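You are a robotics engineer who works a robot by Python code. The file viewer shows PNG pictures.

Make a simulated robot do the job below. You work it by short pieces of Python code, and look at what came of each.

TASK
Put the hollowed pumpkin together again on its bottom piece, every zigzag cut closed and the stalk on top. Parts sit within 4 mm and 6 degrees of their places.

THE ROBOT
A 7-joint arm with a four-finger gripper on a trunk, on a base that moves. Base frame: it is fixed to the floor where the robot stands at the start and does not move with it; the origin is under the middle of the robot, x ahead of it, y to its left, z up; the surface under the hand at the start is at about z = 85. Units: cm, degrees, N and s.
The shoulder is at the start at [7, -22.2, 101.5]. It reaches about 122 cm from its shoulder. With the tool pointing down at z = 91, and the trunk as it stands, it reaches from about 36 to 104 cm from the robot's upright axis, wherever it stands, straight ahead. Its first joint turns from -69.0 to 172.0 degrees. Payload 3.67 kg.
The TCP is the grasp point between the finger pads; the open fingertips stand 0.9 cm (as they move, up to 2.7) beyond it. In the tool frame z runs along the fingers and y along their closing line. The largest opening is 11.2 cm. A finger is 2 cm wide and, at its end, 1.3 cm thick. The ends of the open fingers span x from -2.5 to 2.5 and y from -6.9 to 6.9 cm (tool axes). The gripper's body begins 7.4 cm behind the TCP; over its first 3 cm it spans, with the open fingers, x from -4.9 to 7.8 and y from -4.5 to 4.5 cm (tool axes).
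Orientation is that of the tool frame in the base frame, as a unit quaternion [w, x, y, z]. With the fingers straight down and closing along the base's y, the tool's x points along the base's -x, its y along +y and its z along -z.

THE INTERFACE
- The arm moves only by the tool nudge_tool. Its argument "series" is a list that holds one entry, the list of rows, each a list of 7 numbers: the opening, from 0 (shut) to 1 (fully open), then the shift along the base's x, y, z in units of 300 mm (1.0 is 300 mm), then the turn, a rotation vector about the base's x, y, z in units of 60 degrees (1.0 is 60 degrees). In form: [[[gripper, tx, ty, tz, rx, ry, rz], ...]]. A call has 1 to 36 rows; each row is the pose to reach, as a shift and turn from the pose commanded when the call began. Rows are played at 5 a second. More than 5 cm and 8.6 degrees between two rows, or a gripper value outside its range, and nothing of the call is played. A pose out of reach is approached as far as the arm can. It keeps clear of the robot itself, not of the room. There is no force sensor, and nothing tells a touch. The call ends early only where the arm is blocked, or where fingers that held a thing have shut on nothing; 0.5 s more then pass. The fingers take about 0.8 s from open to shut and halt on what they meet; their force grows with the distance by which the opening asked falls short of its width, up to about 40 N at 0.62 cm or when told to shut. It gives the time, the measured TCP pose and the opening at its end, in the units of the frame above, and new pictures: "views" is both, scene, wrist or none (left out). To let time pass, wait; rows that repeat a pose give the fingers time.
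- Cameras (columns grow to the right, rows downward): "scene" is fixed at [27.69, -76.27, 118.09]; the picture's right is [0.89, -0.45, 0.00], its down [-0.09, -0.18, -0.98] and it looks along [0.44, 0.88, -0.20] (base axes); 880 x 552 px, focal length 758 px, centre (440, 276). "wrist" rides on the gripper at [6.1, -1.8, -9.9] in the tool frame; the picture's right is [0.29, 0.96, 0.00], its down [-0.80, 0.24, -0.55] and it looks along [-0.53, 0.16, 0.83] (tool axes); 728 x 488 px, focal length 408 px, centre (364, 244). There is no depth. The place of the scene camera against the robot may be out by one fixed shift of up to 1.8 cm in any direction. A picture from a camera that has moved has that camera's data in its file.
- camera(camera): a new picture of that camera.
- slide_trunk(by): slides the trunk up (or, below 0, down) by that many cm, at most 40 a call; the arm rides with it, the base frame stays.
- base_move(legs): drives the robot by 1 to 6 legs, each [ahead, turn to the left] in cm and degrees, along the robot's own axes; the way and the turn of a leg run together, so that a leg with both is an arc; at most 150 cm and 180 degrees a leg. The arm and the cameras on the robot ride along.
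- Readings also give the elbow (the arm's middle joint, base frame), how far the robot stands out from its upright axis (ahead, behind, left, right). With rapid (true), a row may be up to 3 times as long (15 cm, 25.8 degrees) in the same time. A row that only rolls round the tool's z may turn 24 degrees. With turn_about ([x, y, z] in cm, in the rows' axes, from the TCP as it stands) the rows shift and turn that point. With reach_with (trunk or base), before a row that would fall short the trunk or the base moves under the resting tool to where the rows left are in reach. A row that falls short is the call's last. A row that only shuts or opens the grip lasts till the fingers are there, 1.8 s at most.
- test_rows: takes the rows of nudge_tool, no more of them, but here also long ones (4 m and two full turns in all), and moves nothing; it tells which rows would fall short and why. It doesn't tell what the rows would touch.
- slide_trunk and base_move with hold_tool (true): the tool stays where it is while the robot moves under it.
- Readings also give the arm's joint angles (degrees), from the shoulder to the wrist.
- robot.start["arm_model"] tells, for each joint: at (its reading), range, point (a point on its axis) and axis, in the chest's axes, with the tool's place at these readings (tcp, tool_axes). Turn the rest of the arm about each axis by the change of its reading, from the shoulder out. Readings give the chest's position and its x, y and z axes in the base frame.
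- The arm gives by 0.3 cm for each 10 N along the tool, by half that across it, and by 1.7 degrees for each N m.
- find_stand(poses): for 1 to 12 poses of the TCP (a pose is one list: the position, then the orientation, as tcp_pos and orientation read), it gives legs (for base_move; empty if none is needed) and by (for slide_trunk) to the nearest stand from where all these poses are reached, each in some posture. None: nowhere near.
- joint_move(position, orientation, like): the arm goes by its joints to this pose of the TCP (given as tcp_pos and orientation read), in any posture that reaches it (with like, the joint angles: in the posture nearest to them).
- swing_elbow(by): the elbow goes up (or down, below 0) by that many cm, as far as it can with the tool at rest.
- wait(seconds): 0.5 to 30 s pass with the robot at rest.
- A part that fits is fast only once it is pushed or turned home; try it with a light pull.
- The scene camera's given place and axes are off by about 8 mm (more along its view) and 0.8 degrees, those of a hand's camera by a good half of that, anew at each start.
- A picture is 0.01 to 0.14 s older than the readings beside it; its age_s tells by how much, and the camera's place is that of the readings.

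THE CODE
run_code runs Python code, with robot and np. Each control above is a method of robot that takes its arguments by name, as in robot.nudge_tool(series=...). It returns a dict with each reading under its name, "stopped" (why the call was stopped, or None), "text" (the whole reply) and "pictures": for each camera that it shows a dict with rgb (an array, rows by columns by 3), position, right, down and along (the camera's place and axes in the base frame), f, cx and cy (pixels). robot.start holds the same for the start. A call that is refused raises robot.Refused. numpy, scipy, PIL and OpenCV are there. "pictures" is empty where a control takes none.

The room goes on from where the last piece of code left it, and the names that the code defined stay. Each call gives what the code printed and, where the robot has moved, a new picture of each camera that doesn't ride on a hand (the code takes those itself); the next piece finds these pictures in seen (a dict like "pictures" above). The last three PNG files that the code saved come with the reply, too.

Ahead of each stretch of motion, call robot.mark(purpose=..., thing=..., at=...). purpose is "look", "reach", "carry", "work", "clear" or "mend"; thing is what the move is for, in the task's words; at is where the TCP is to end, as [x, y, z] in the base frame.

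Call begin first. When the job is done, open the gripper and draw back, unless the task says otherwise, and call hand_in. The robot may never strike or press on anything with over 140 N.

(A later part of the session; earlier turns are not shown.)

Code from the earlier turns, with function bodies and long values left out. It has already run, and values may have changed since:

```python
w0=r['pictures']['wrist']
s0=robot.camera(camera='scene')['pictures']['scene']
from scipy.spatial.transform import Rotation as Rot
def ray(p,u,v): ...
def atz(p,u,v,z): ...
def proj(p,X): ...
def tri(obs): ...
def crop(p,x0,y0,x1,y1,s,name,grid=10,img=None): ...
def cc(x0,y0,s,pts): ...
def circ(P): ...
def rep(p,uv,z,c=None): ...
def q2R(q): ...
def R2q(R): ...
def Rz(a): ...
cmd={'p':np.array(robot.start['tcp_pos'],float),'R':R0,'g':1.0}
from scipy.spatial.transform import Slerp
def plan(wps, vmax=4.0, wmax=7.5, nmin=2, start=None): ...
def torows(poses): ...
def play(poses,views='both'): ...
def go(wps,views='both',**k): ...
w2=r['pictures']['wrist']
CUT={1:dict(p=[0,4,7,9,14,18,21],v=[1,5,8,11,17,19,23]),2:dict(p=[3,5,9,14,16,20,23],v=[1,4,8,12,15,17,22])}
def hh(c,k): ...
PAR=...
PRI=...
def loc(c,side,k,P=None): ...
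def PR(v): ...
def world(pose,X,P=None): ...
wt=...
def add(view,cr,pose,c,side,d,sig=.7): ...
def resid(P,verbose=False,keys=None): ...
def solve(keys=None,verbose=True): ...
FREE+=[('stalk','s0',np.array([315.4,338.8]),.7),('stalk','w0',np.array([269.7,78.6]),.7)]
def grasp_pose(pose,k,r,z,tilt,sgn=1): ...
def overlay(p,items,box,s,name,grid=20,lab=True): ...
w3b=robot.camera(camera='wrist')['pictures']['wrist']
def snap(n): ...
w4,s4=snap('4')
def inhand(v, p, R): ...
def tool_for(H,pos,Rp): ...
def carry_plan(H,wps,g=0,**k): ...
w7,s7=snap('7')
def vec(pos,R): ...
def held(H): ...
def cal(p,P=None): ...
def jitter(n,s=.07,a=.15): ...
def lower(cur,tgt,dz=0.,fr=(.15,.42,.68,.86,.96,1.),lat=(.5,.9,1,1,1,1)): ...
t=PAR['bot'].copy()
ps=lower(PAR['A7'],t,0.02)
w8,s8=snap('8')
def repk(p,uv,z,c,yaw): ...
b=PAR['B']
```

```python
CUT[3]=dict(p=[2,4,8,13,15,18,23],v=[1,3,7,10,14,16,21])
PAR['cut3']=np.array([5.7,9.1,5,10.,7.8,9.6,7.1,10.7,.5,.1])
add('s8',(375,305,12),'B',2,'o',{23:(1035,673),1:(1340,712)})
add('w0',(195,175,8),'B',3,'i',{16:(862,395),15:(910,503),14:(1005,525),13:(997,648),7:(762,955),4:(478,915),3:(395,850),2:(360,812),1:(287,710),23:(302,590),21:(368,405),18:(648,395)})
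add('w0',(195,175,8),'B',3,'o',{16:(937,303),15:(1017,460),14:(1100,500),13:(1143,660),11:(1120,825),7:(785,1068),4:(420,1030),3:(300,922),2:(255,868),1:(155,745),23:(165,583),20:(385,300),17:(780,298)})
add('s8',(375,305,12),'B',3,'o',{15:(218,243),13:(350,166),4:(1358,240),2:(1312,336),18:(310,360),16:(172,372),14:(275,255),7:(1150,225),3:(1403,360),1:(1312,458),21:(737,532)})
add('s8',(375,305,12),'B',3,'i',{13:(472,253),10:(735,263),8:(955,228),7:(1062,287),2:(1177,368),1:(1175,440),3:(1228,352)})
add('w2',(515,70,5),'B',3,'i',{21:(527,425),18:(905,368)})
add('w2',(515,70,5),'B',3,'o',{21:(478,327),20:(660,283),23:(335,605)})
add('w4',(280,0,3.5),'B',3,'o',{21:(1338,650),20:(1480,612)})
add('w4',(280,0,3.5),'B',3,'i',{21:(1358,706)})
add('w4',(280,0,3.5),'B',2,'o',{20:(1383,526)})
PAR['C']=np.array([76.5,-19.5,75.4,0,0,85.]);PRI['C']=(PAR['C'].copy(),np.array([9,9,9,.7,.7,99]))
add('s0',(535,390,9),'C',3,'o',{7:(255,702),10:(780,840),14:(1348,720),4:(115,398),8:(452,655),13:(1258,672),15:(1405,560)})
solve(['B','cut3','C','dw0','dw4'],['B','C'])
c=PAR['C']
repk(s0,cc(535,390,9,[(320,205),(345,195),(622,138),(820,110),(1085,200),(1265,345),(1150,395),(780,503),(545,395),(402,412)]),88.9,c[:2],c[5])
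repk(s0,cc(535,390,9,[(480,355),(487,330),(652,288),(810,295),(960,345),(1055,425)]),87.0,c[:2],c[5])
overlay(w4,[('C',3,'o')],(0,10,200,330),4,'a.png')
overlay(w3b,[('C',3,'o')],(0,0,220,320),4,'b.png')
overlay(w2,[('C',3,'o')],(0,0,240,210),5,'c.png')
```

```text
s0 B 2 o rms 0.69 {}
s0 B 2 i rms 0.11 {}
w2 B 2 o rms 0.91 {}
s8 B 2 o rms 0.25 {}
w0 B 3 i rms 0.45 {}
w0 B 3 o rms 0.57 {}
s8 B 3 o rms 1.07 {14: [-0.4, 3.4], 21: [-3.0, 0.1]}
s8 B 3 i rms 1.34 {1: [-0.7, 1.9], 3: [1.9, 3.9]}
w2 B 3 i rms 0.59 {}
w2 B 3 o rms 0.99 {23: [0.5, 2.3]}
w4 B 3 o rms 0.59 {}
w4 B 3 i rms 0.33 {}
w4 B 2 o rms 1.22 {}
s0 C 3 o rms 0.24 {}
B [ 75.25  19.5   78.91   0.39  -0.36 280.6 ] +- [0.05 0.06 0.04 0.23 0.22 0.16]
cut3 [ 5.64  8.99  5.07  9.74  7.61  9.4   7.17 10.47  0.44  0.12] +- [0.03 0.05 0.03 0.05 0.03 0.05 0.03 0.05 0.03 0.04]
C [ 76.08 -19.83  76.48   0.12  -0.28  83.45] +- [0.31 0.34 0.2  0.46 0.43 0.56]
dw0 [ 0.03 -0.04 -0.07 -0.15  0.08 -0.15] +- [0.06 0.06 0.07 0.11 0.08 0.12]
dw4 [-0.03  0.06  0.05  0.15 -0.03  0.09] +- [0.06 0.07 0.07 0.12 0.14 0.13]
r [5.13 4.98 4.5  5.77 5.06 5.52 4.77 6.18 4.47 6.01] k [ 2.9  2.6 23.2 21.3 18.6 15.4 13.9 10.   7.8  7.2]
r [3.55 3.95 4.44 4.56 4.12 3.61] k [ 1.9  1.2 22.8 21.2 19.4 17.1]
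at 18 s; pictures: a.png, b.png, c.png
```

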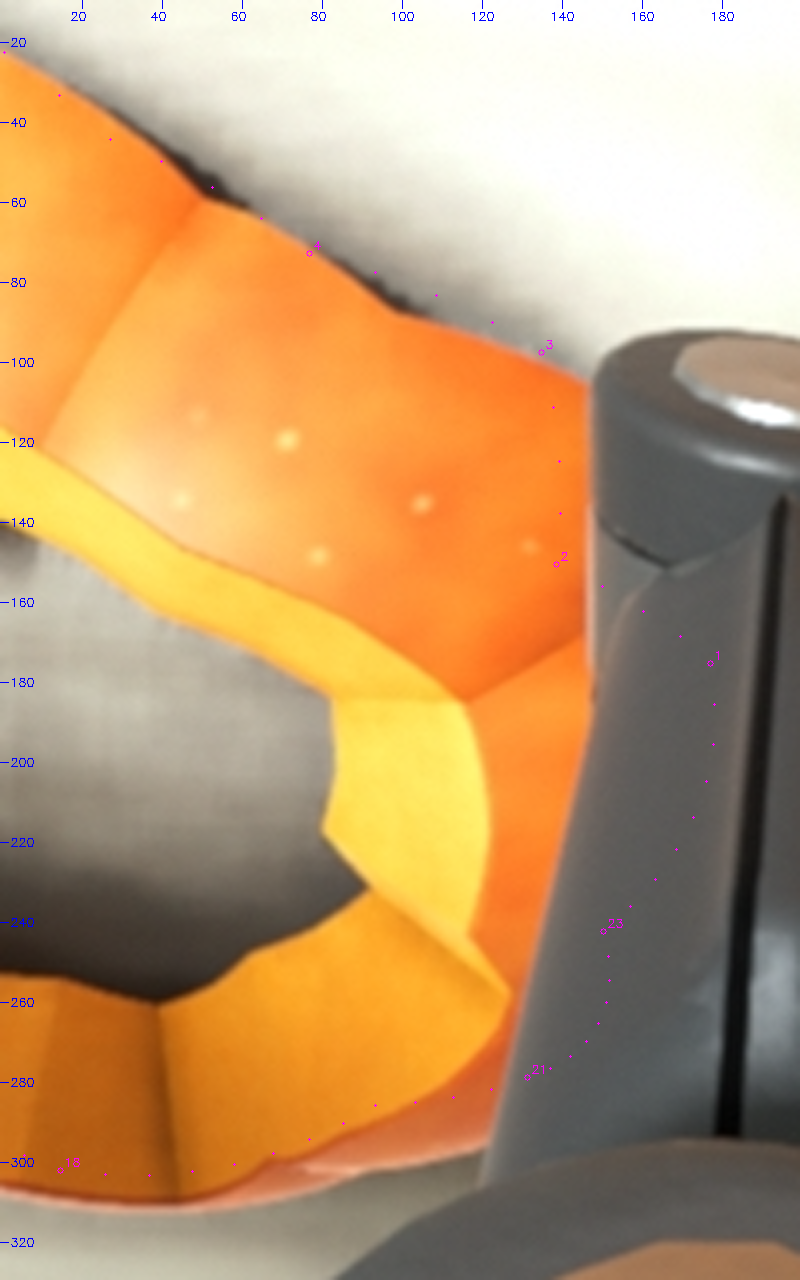

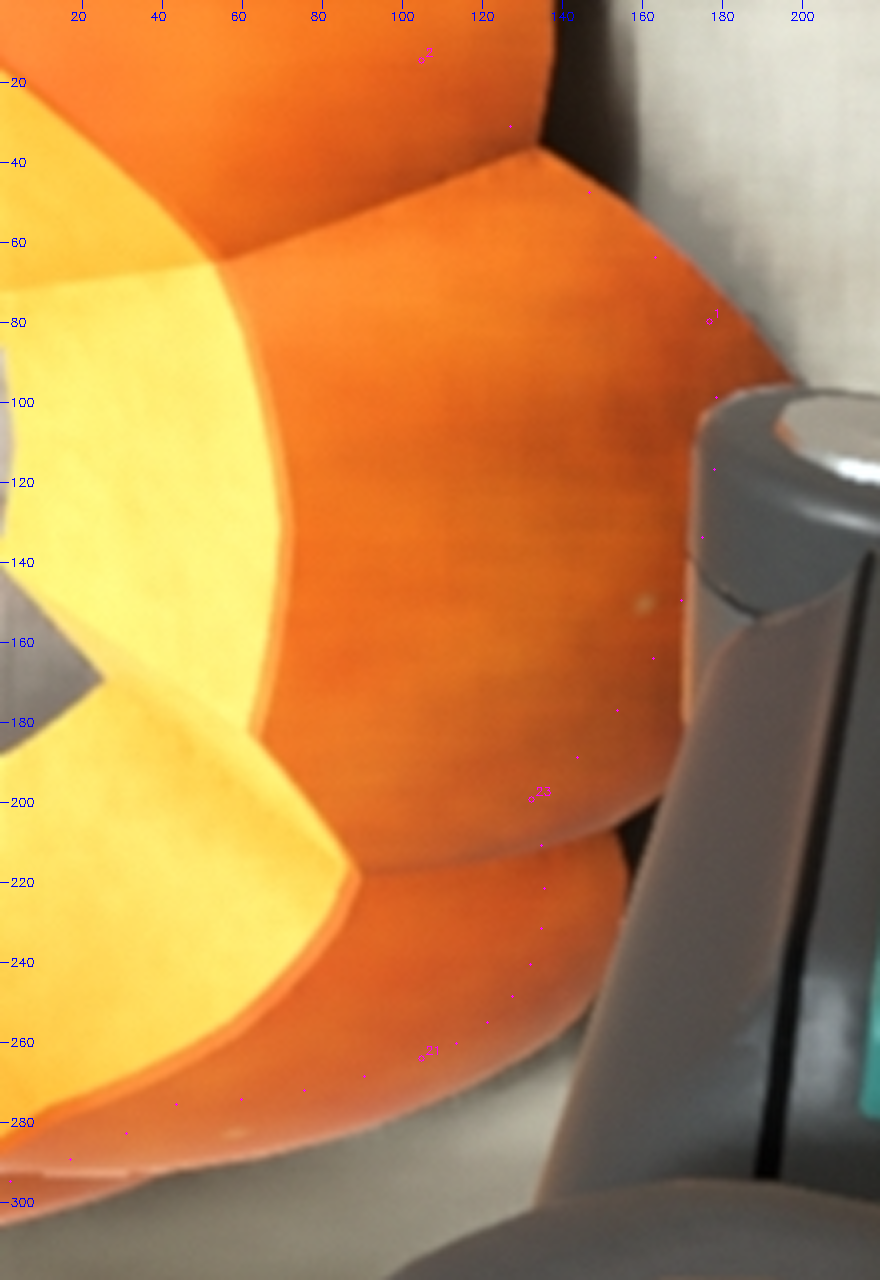

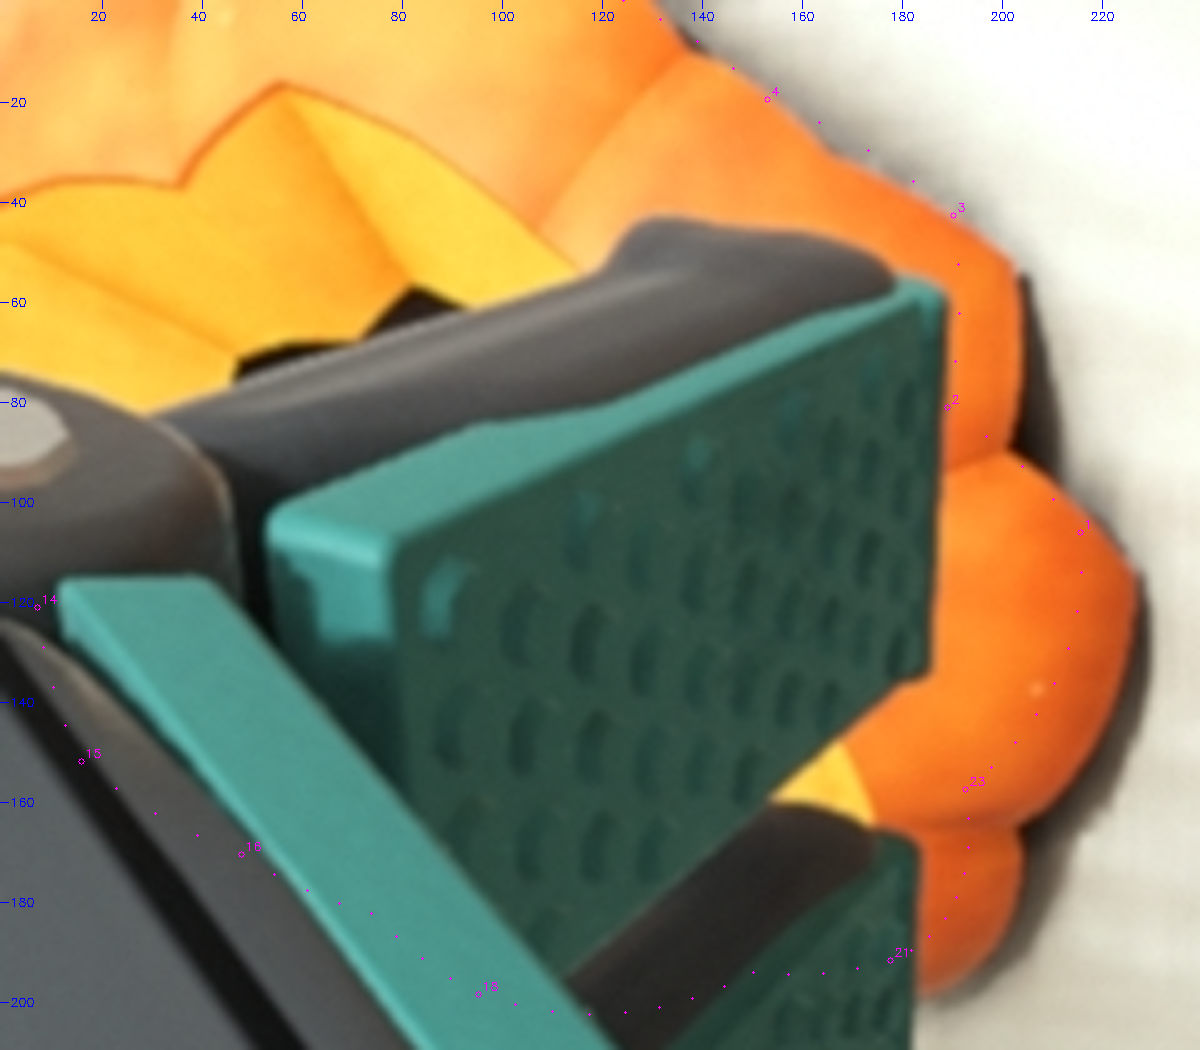

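```python
add('w2',(0,0,5),'C',3,'o',{5:(690,52),4:(830,155),3:(1017,266),2:(1008,450),1:(1138,575),23:(1017,830)})
add('w3b',(0,0,4),'C',3,'o',{2:(540,146),23:(615,830)},1.2)
add('w4',(0,10,4),'C',3,'o',{5:(205,195),4:(395,310)},1.2)
solve(['C','dw3b'],['C'])
ct=cal(wt)
for uv,y in(((361.5,92),-1.31),((317,78),-2.58),((483,130),2.58)):
    d=ray(ct,*uv);print('tip',(ct['position']+d*(2.5-ct['position'][0])/d[0]).round(2),y)
vB=PAR['B'].copy();vB[3:5]=0
pg,Rg=grasp_pose(vB,17,5.6,10.32,-24)
p0,Rc=cmd['p'].copy(),cmd['R']
pre=pg-Rg.apply([0,0,7])
ps=plan([(p0-Rc.apply([0,0,4.5]),Rc,.42),((p0+pre)/2+[0,0,5.5],Slerp([0,1],Rot.concatenate([Rc,Rg]))(.5),.42),(pre,Rg,.42)],vmax=3.2,start=dict(cmd,g=.42))
print(pg,pre,robot.test_rows(series=[torows(ps+[(pg,Rg,.4)])])['text'])
robot.mark(purpose='clear',thing='lowest ring of the pumpkin',at=p0.tolist())
r=play([(p0,Rc,.42)],'none')
robot.mark(purpose='reach',thing='second ring of the pumpkin',at=pg.tolist())
r=play(ps,'none')
```

```text
s0 C 3 o rms 0.49 {}
w2 C 3 o rms 0.90 {}
w3b C 3 o rms 0.55 {}
w4 C 3 o rms 0.77 {}
C [ 76.6  -19.16  76.16   0.49  -0.4   83.51] +- [0.06 0.09 0.03 0.37 0.3  0.23]
dw3b [ 0.05  0.06  0.02  0.05 -0.05  0.07] +- [0.04 0.04 0.06 0.14 0.14 0.15]
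tip [ 2.5  -1.28  2.47] -1.31
tip [ 2.5  -2.61  2.52] -2.58
tip [2.5  2.54 2.35] 2.58
[69.66479054 19.92797642 89.22765346] [72.5035413  19.70935743 95.62247166] every row is in reach
log 8 rows 1 stopped None tcp [50.15, -1.09, 92.57] err [ 0.15 -0.13  0.01] [-0.15  0.12 -0.1 ] w 4.61 q [126.4, 28.8, 71.4, 129.9, 109.8, 78.7, 52.1] elbow [45.99, -44.1, 128.61]
log 9 rows 13 stopped None tcp [72.61, 19.74, 95.6] err [ 0.11  0.03 -0.02] [-0.08  0.18  0.11] w 4.61 q [104.8, 4.4, 83.6, 69.4, 128.2, 99.1, -19.6] elbow [57.58, -22.47, 114.38]
at 22 s; pictures: scene
```

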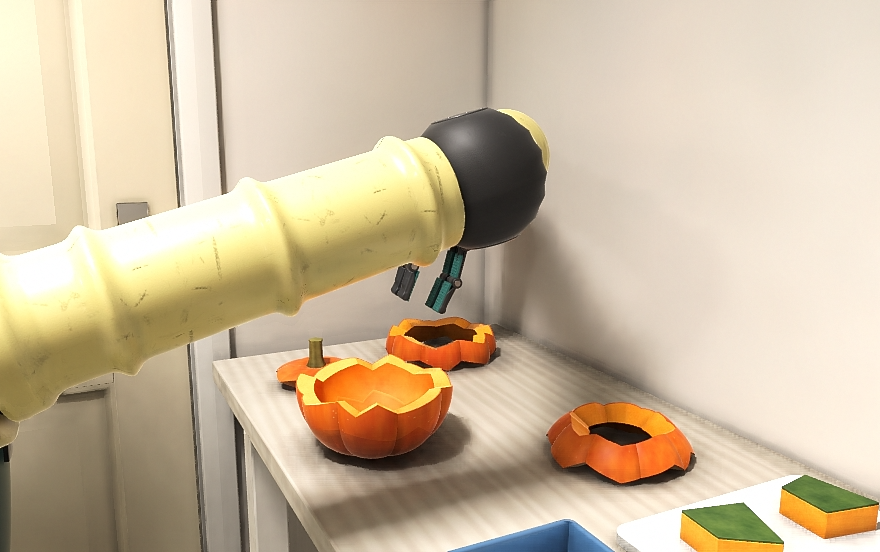

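```python
w9,s9=snap('9')
overlay(w9,[('B',2,'i'),('B',3,'i'),('B',3,'o')],(0,0,728,488),2,'a.png',50)
overlay(s9,[('bot',1,'o'),('bot',2,'i'),('bot',2,'o')],(270,340,480,470),7,'c.png',20)
```

```text
at 22 s; pictures: a.png, c.png
```

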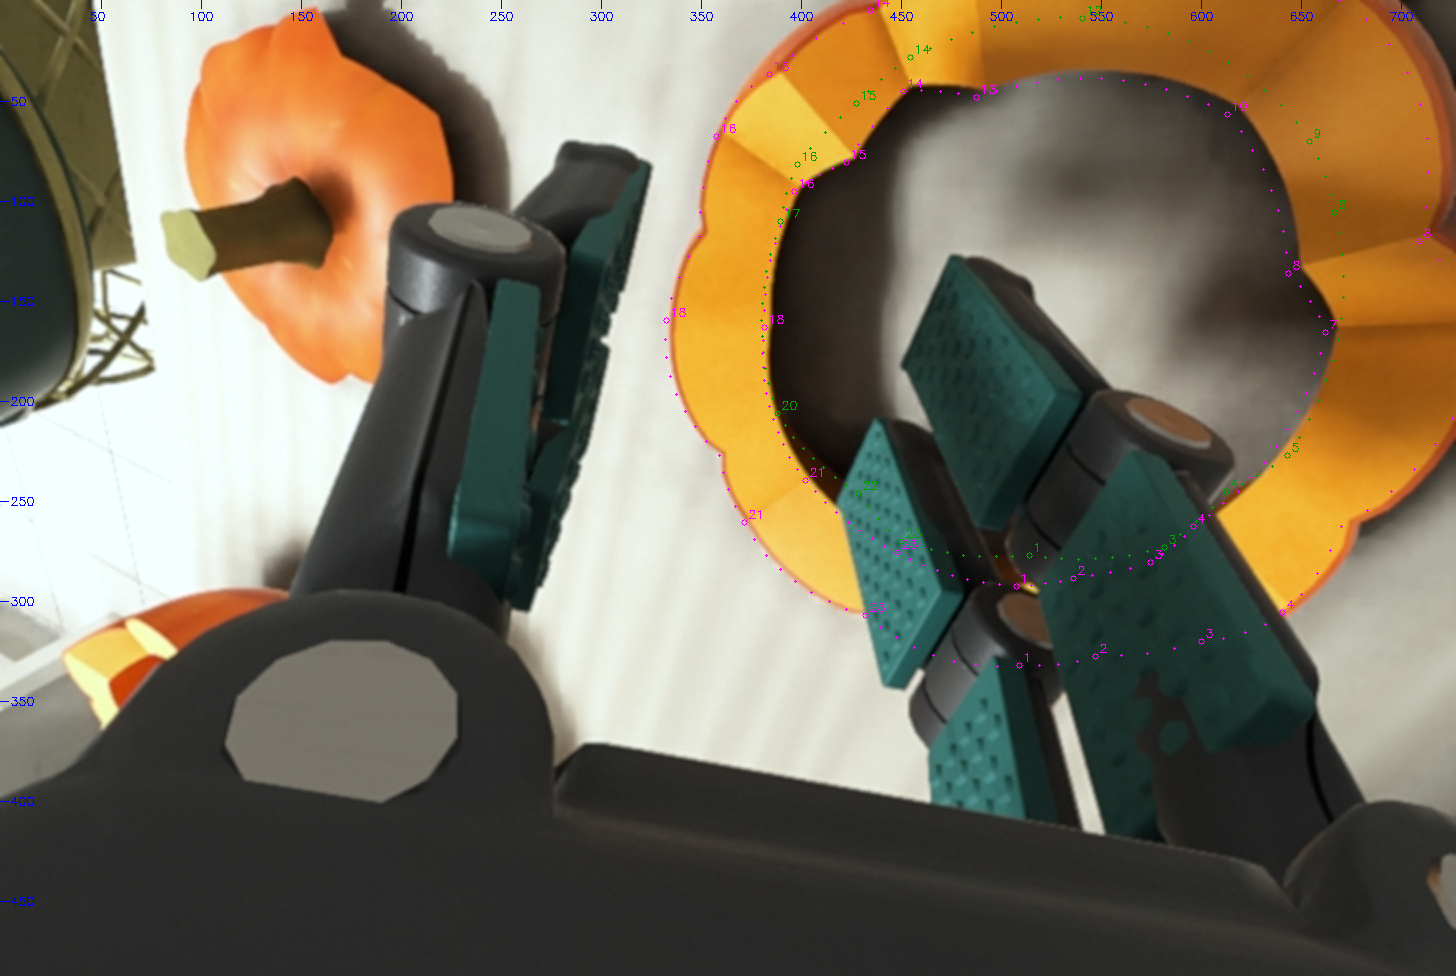

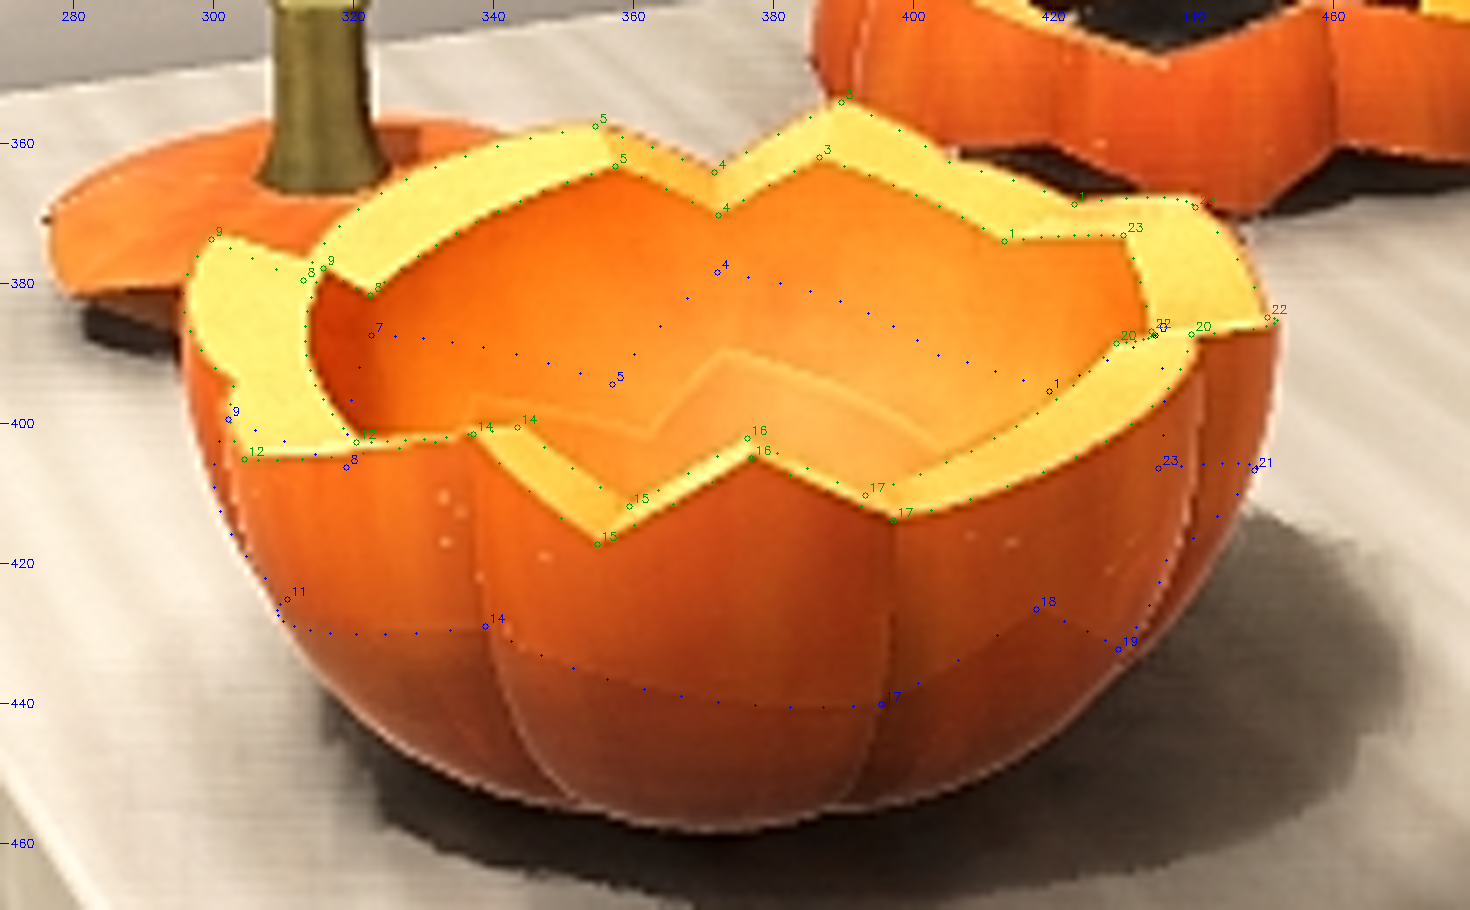

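```python
jitter('w9')
add('w9',(0,0,2),'B',3,'i',{16:(800,187),15:(855,160),14:(912,86),13:(985,91),10:(1236,103),8:(1299,268),7:(1336,329),21:(808,478)})
add('w9',(0,0,2),'B',3,'o',{16:(720,132),15:(778,71),17:(707,232),20:(726,452),21:(750,519),5:(1350,520),8:(1432,230)})
FREE.append(('stalk','w9',np.array([94,121.5]),1.))
solve(['B','cut3','dw9','dw0','dw2','dw4','stalk'],['B'])
vB=PAR['B'].copy();vB[3:5]=0
pg,Rg=grasp_pose(vB,17,5.62,10.18,-24)
robot.mark(purpose='reach',thing='second ring of the pumpkin',at=pg.tolist())
r=go([(pg-Rg.apply([0,0,3.5]),Rg,.42),(pg,Rg,.42)],views='none',vmax=1.8)
```

```text
s0 B 2 o rms 0.68 {}
s0 B 2 i rms 0.24 {}
w2 B 2 o rms 0.99 {}
s8 B 2 o rms 0.26 {}
w0 B 3 i rms 0.43 {}
w0 B 3 o rms 0.53 {}
s8 B 3 o rms 1.10 {14: [-0.6, 3.5], 21: [-2.9, -0.0]}
s8 B 3 i rms 1.33 {3: [2.1, 3.9]}
w2 B 3 i rms 0.60 {}
w2 B 3 o rms 1.00 {23: [0.4, 2.3]}
w4 B 3 o rms 0.59 {}
w4 B 3 i rms 0.51 {}
w4 B 2 o rms 1.36 {}
w9 B 3 i rms 0.78 {}
w9 B 3 o rms 0.63 {}
B [ 75.25  19.54  78.86   0.21  -0.15 280.7 ] +- [0.04 0.07 0.03 0.19 0.18 0.12]
cut3 [ 5.67  9.02  5.08  9.78  7.65  9.41  7.19 10.48  0.45  0.13] +- [0.02 0.04 0.02 0.04 0.02 0.03 0.02 0.03 0.02 0.03]
dw9 [-0.06 -0.02  0.08 -0.06  0.06 -0.04] +- [0.05 0.06 0.04 0.13 0.12 0.11]
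dw0 [-0.   -0.06 -0.02 -0.17  0.07  0.04] +- [0.06 0.07 0.06 0.12 0.08 0.11]
dw2 [-0.03 -0.02  0.06  0.13  0.03 -0.07] +- [0.05 0.06 0.04 0.1  0.11 0.07]
dw4 [-0.04  0.06  0.04  0.2  -0.03  0.03] +- [0.04 0.06 0.04 0.12 0.13 0.08]
stalk [55.01 15.93 90.93] +- [0.05 0.07 0.06]
log 10 rows 5 stopped None tcp [69.67, 19.94, 88.96] err [ 0.02 -0.02 -0.08] [-0.03 -0.23 -0.08] w 4.61 q [101.9, 6.1, 81.6, 76.4, 126.0, 93.1, -16.9] elbow [57.84, -23.89, 111.78]
at 24 s; pictures: scene
```

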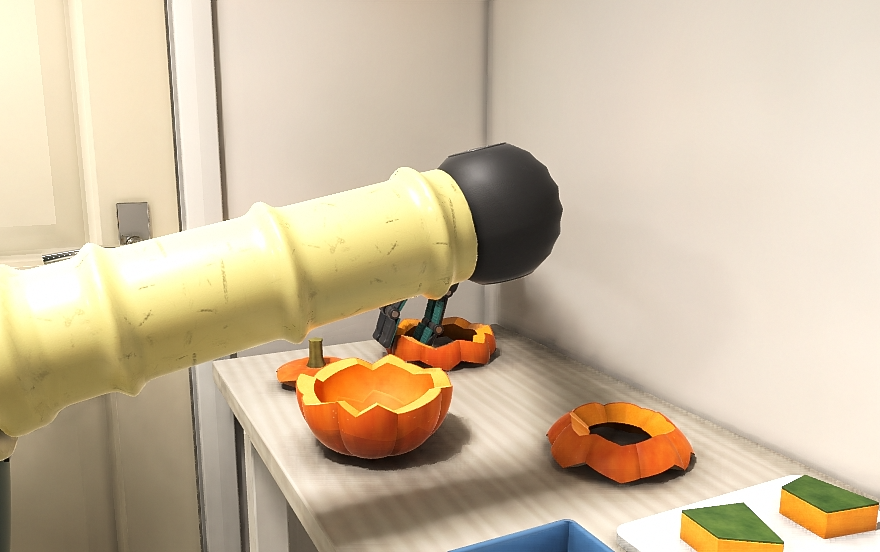

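```python
w10,s10=snap('10')
overlay(w10,[('B',2,'i'),('B',3,'i'),('B',3,'o')],(0,0,728,488),2,'a.png',50)
crop(s10,360,280,520,385,8,'b.png',20);
```

```text
at 24 s; pictures: a.png, b.png
```

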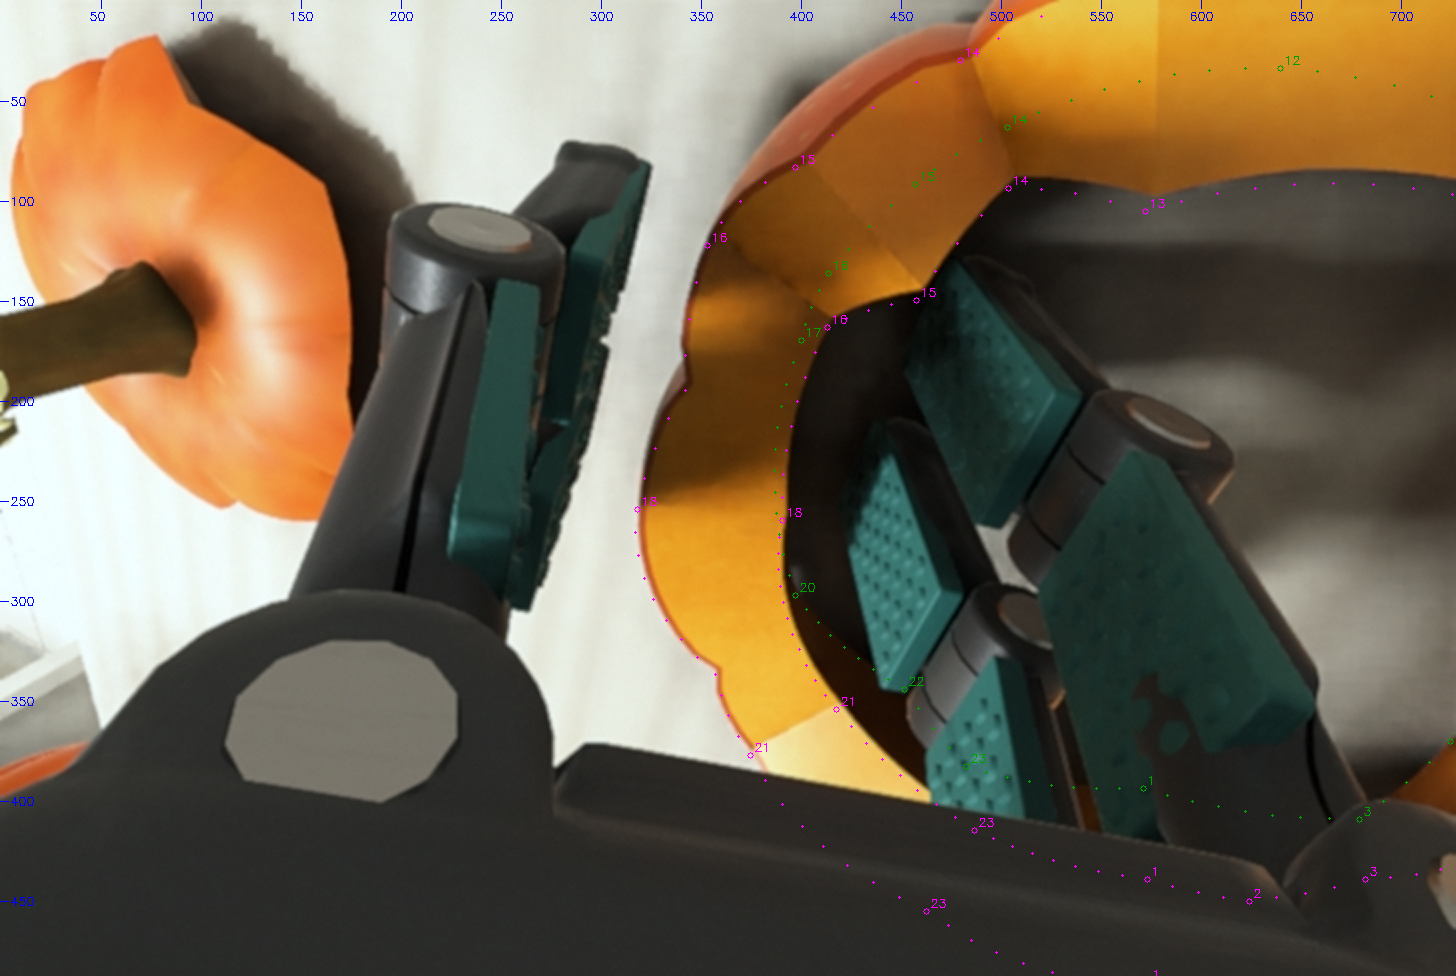

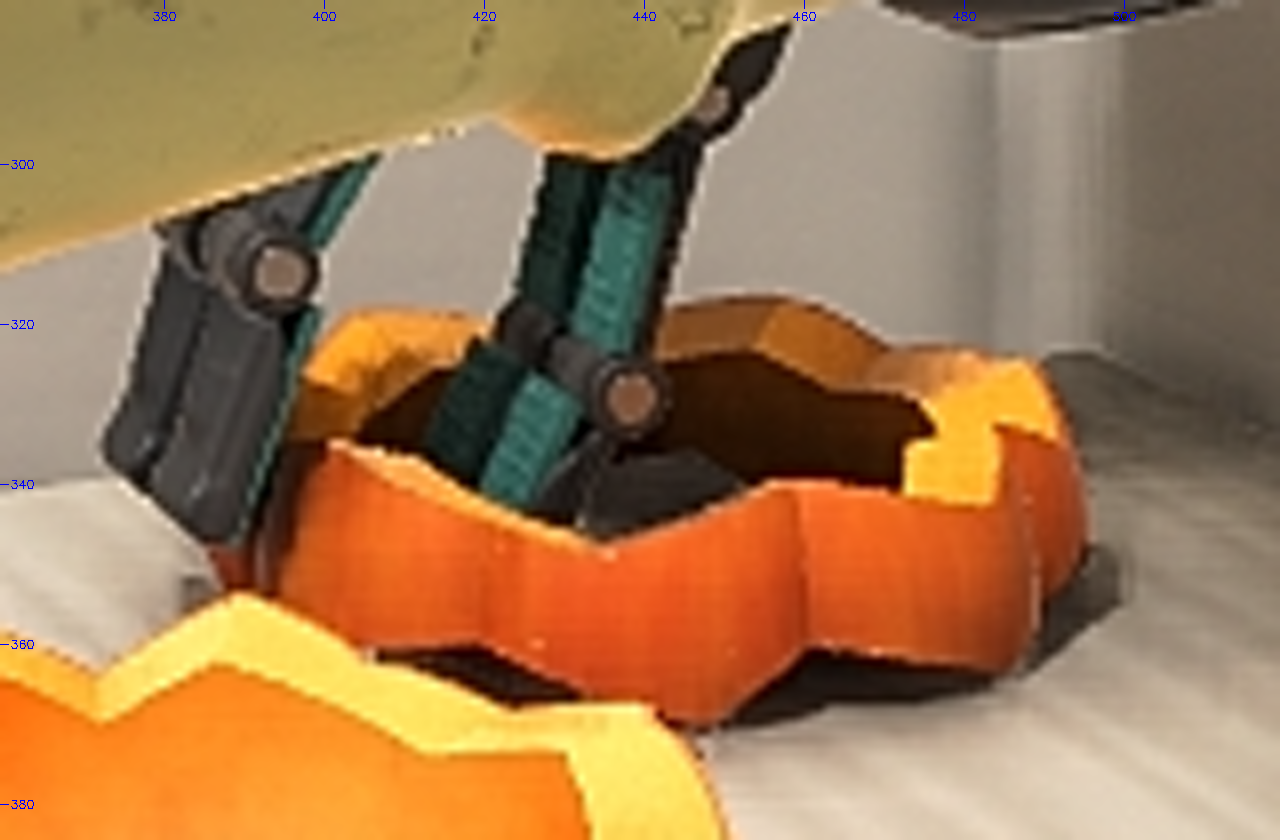

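```python
r=play([(pg,Rg,g) for g in(.3,.2,0)],'none')
```

```text
log 11 rows 3 stopped None tcp [69.64, 19.94, 88.98] err [-0.01 -0.02 -0.06] [-0.19 -0.23 -0.05] w 2.63 q [101.9, 6.2, 81.6, 76.5, 125.9, 93.0, -16.7] elbow [57.95, -24.2, 112.03]
at 25 s; pictures: scene
```

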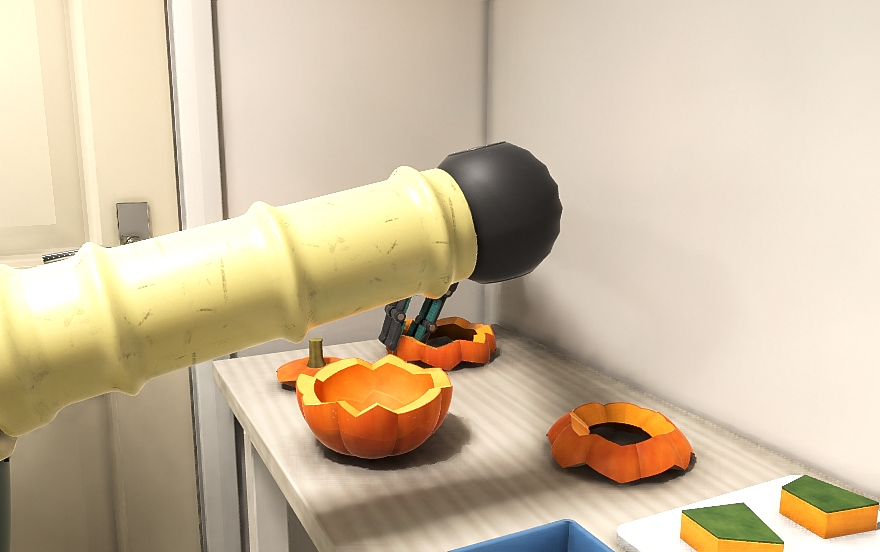

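```python
w11,s11=snap('11')
overlay(w11,[('B',3,'i'),('B',3,'o')],(300,0,728,430),3,'a.png',20)
overlay(s11,[('B',2,'o'),('B',3,'i'),('B',3,'o')],(360,280,520,385),8,'b.png',20);
```

```text
at 25 s; pictures: a.png, b.png
```

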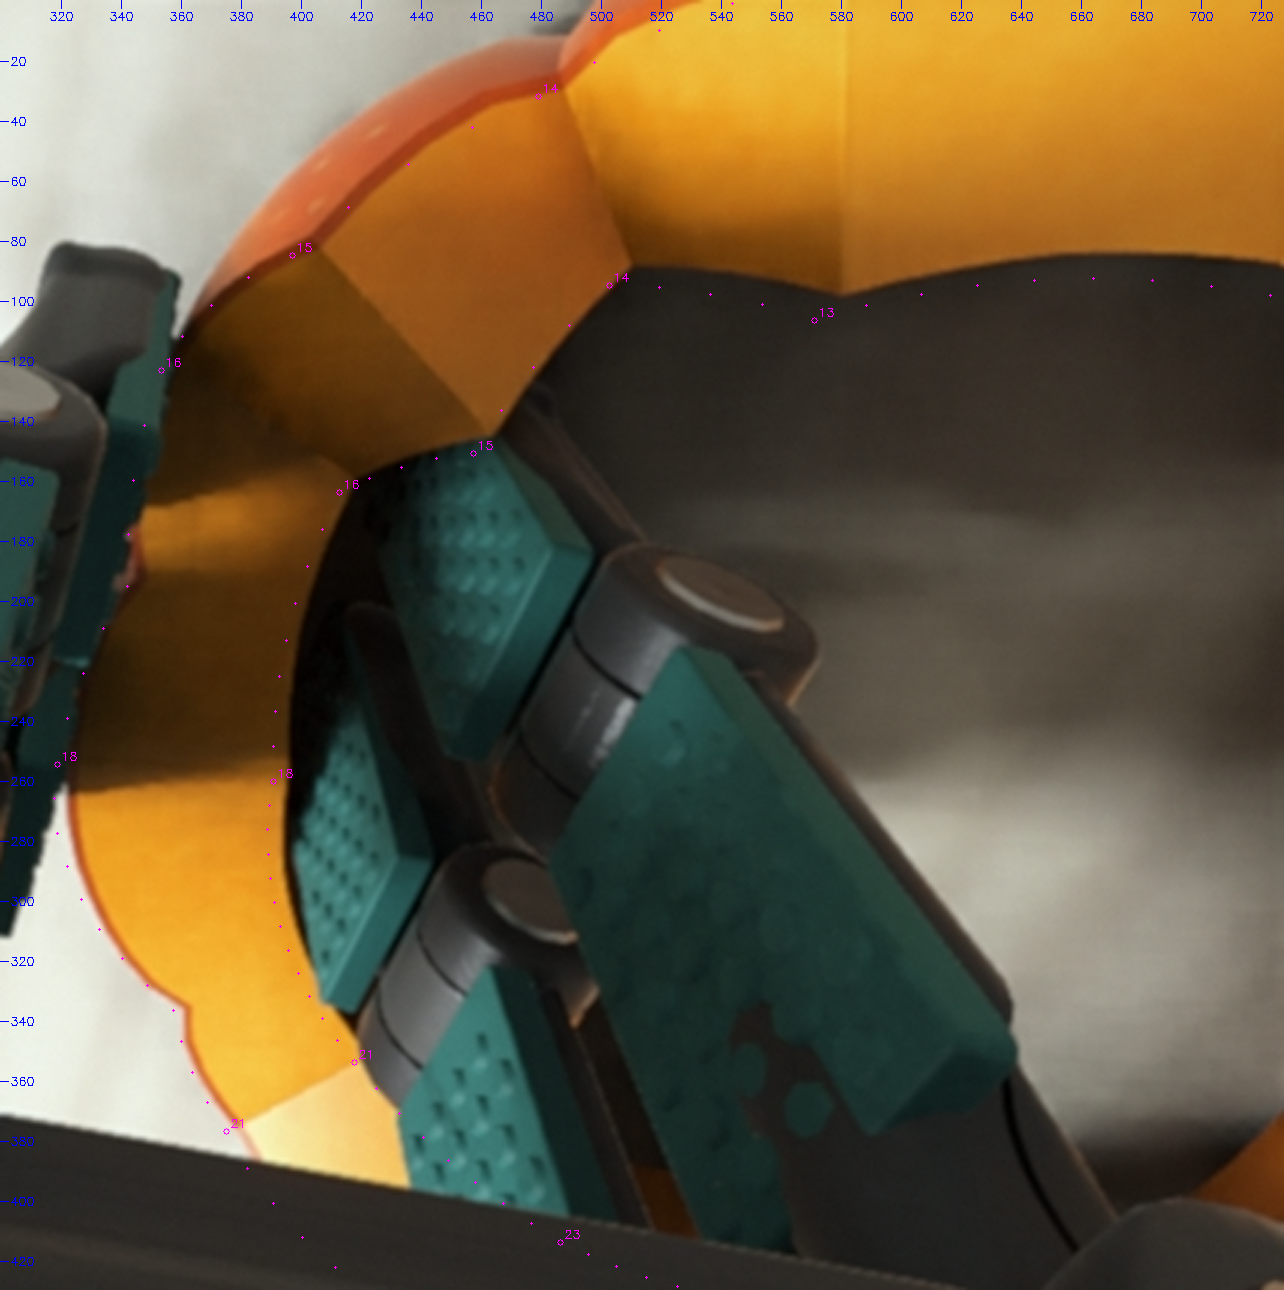

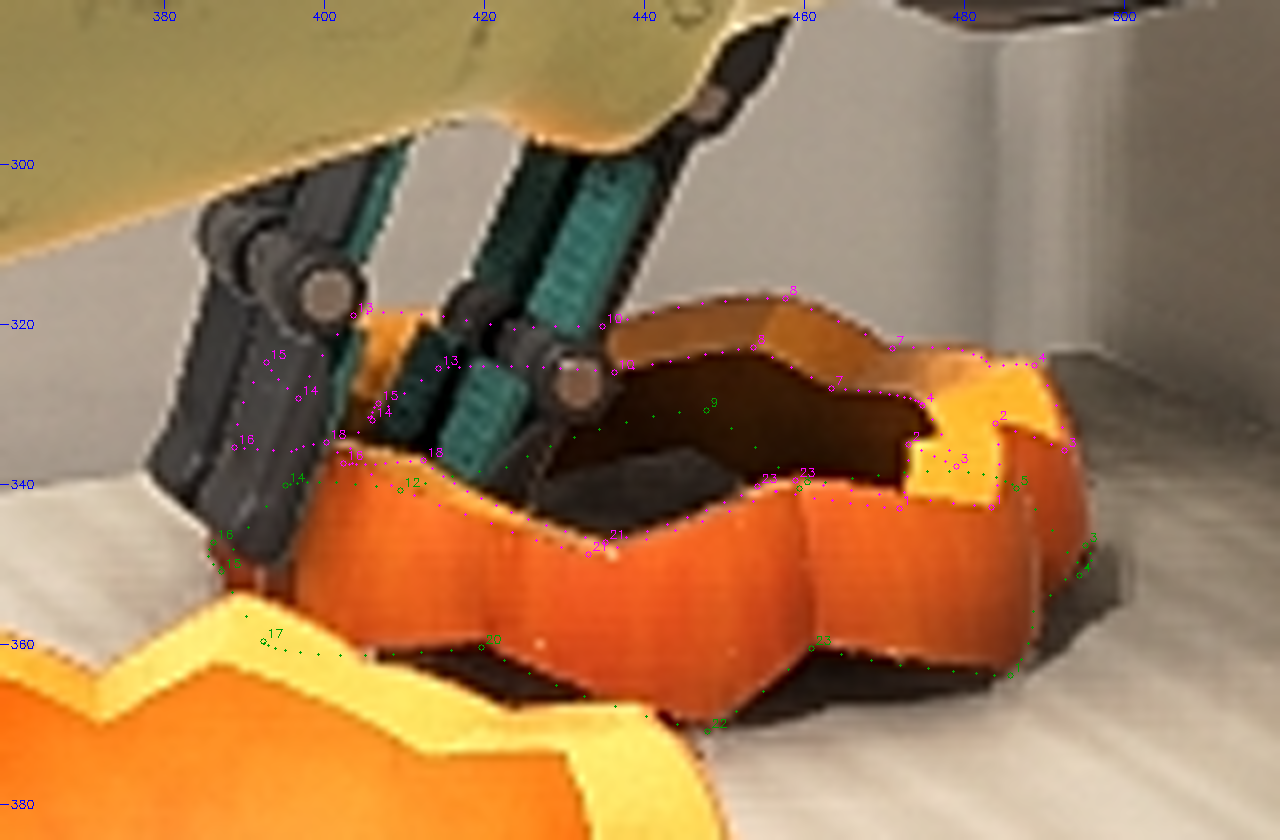

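```python
a=vB.copy();a[0]+=.05;b=PAR['bot']
H=inhand(a,cmd['p'],cmd['R'])
mid=a[:3]*.6+b[:3]*.4;mid[2]=88.3
ps=carry_plan(H,[(a[:3]+[0,0,3],PR(a)),(mid,Rz(a[5]+42)),(b[:3]+[0,0,2.8],Rz(b[5]))],vmax=2.8,wmax=7.5)
print(robot.test_rows(series=[torows(ps)])['text'])
robot.mark(purpose='carry',thing='second ring of the pumpkin',at=(ps[-1][0]-[0,0,2.8]).tolist())
r=play(ps,'none')
```

```text
every row is in reach
log 12 rows 15 stopped None tcp [54.37, -11.78, 97.65] err [ 0.11  0.1  -0.33] [-0.38 -0.22 -0.01] w 2.6 q [128.5, 33.5, 68.4, 122.8, 115.2, 99.5, -96.0] elbow [43.23, -47.9, 128.63]
at 29 s; pictures: scene
```

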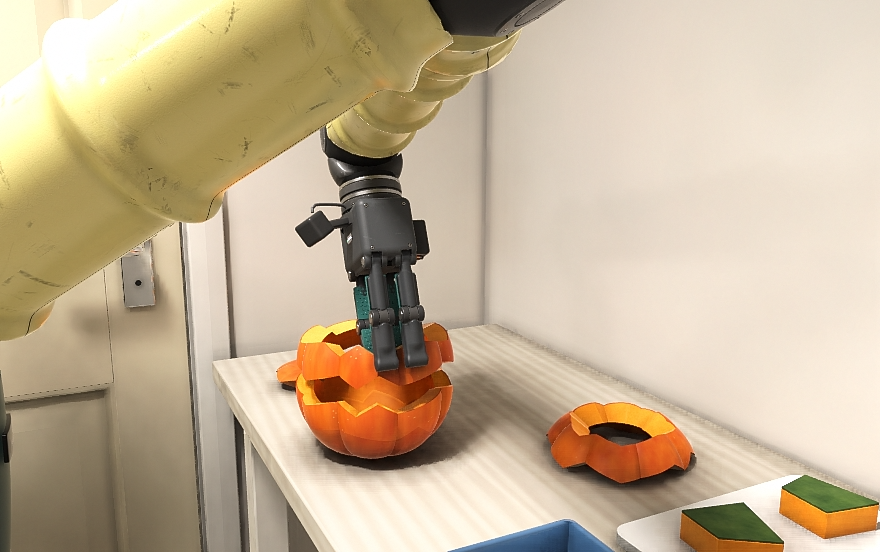

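```python
w12,s12=snap('12');PAR['B12']=held(H)
overlay(w12,[('B12',3,'i'),('B12',3,'o'),('bot',2,'i'),('bot',2,'o')],(300,0,728,430),3,'a.png',20)
crop(s12,270,300,480,470,7,'b.png',20)
overlay(s12,[('B12',2,'o'),('B12',3,'o'),('B12',3,'i'),('bot',2,'o')],(270,300,480,470),7,'c.png',20)
```

```text
at 29 s; pictures: a.png, b.png, c.png
```

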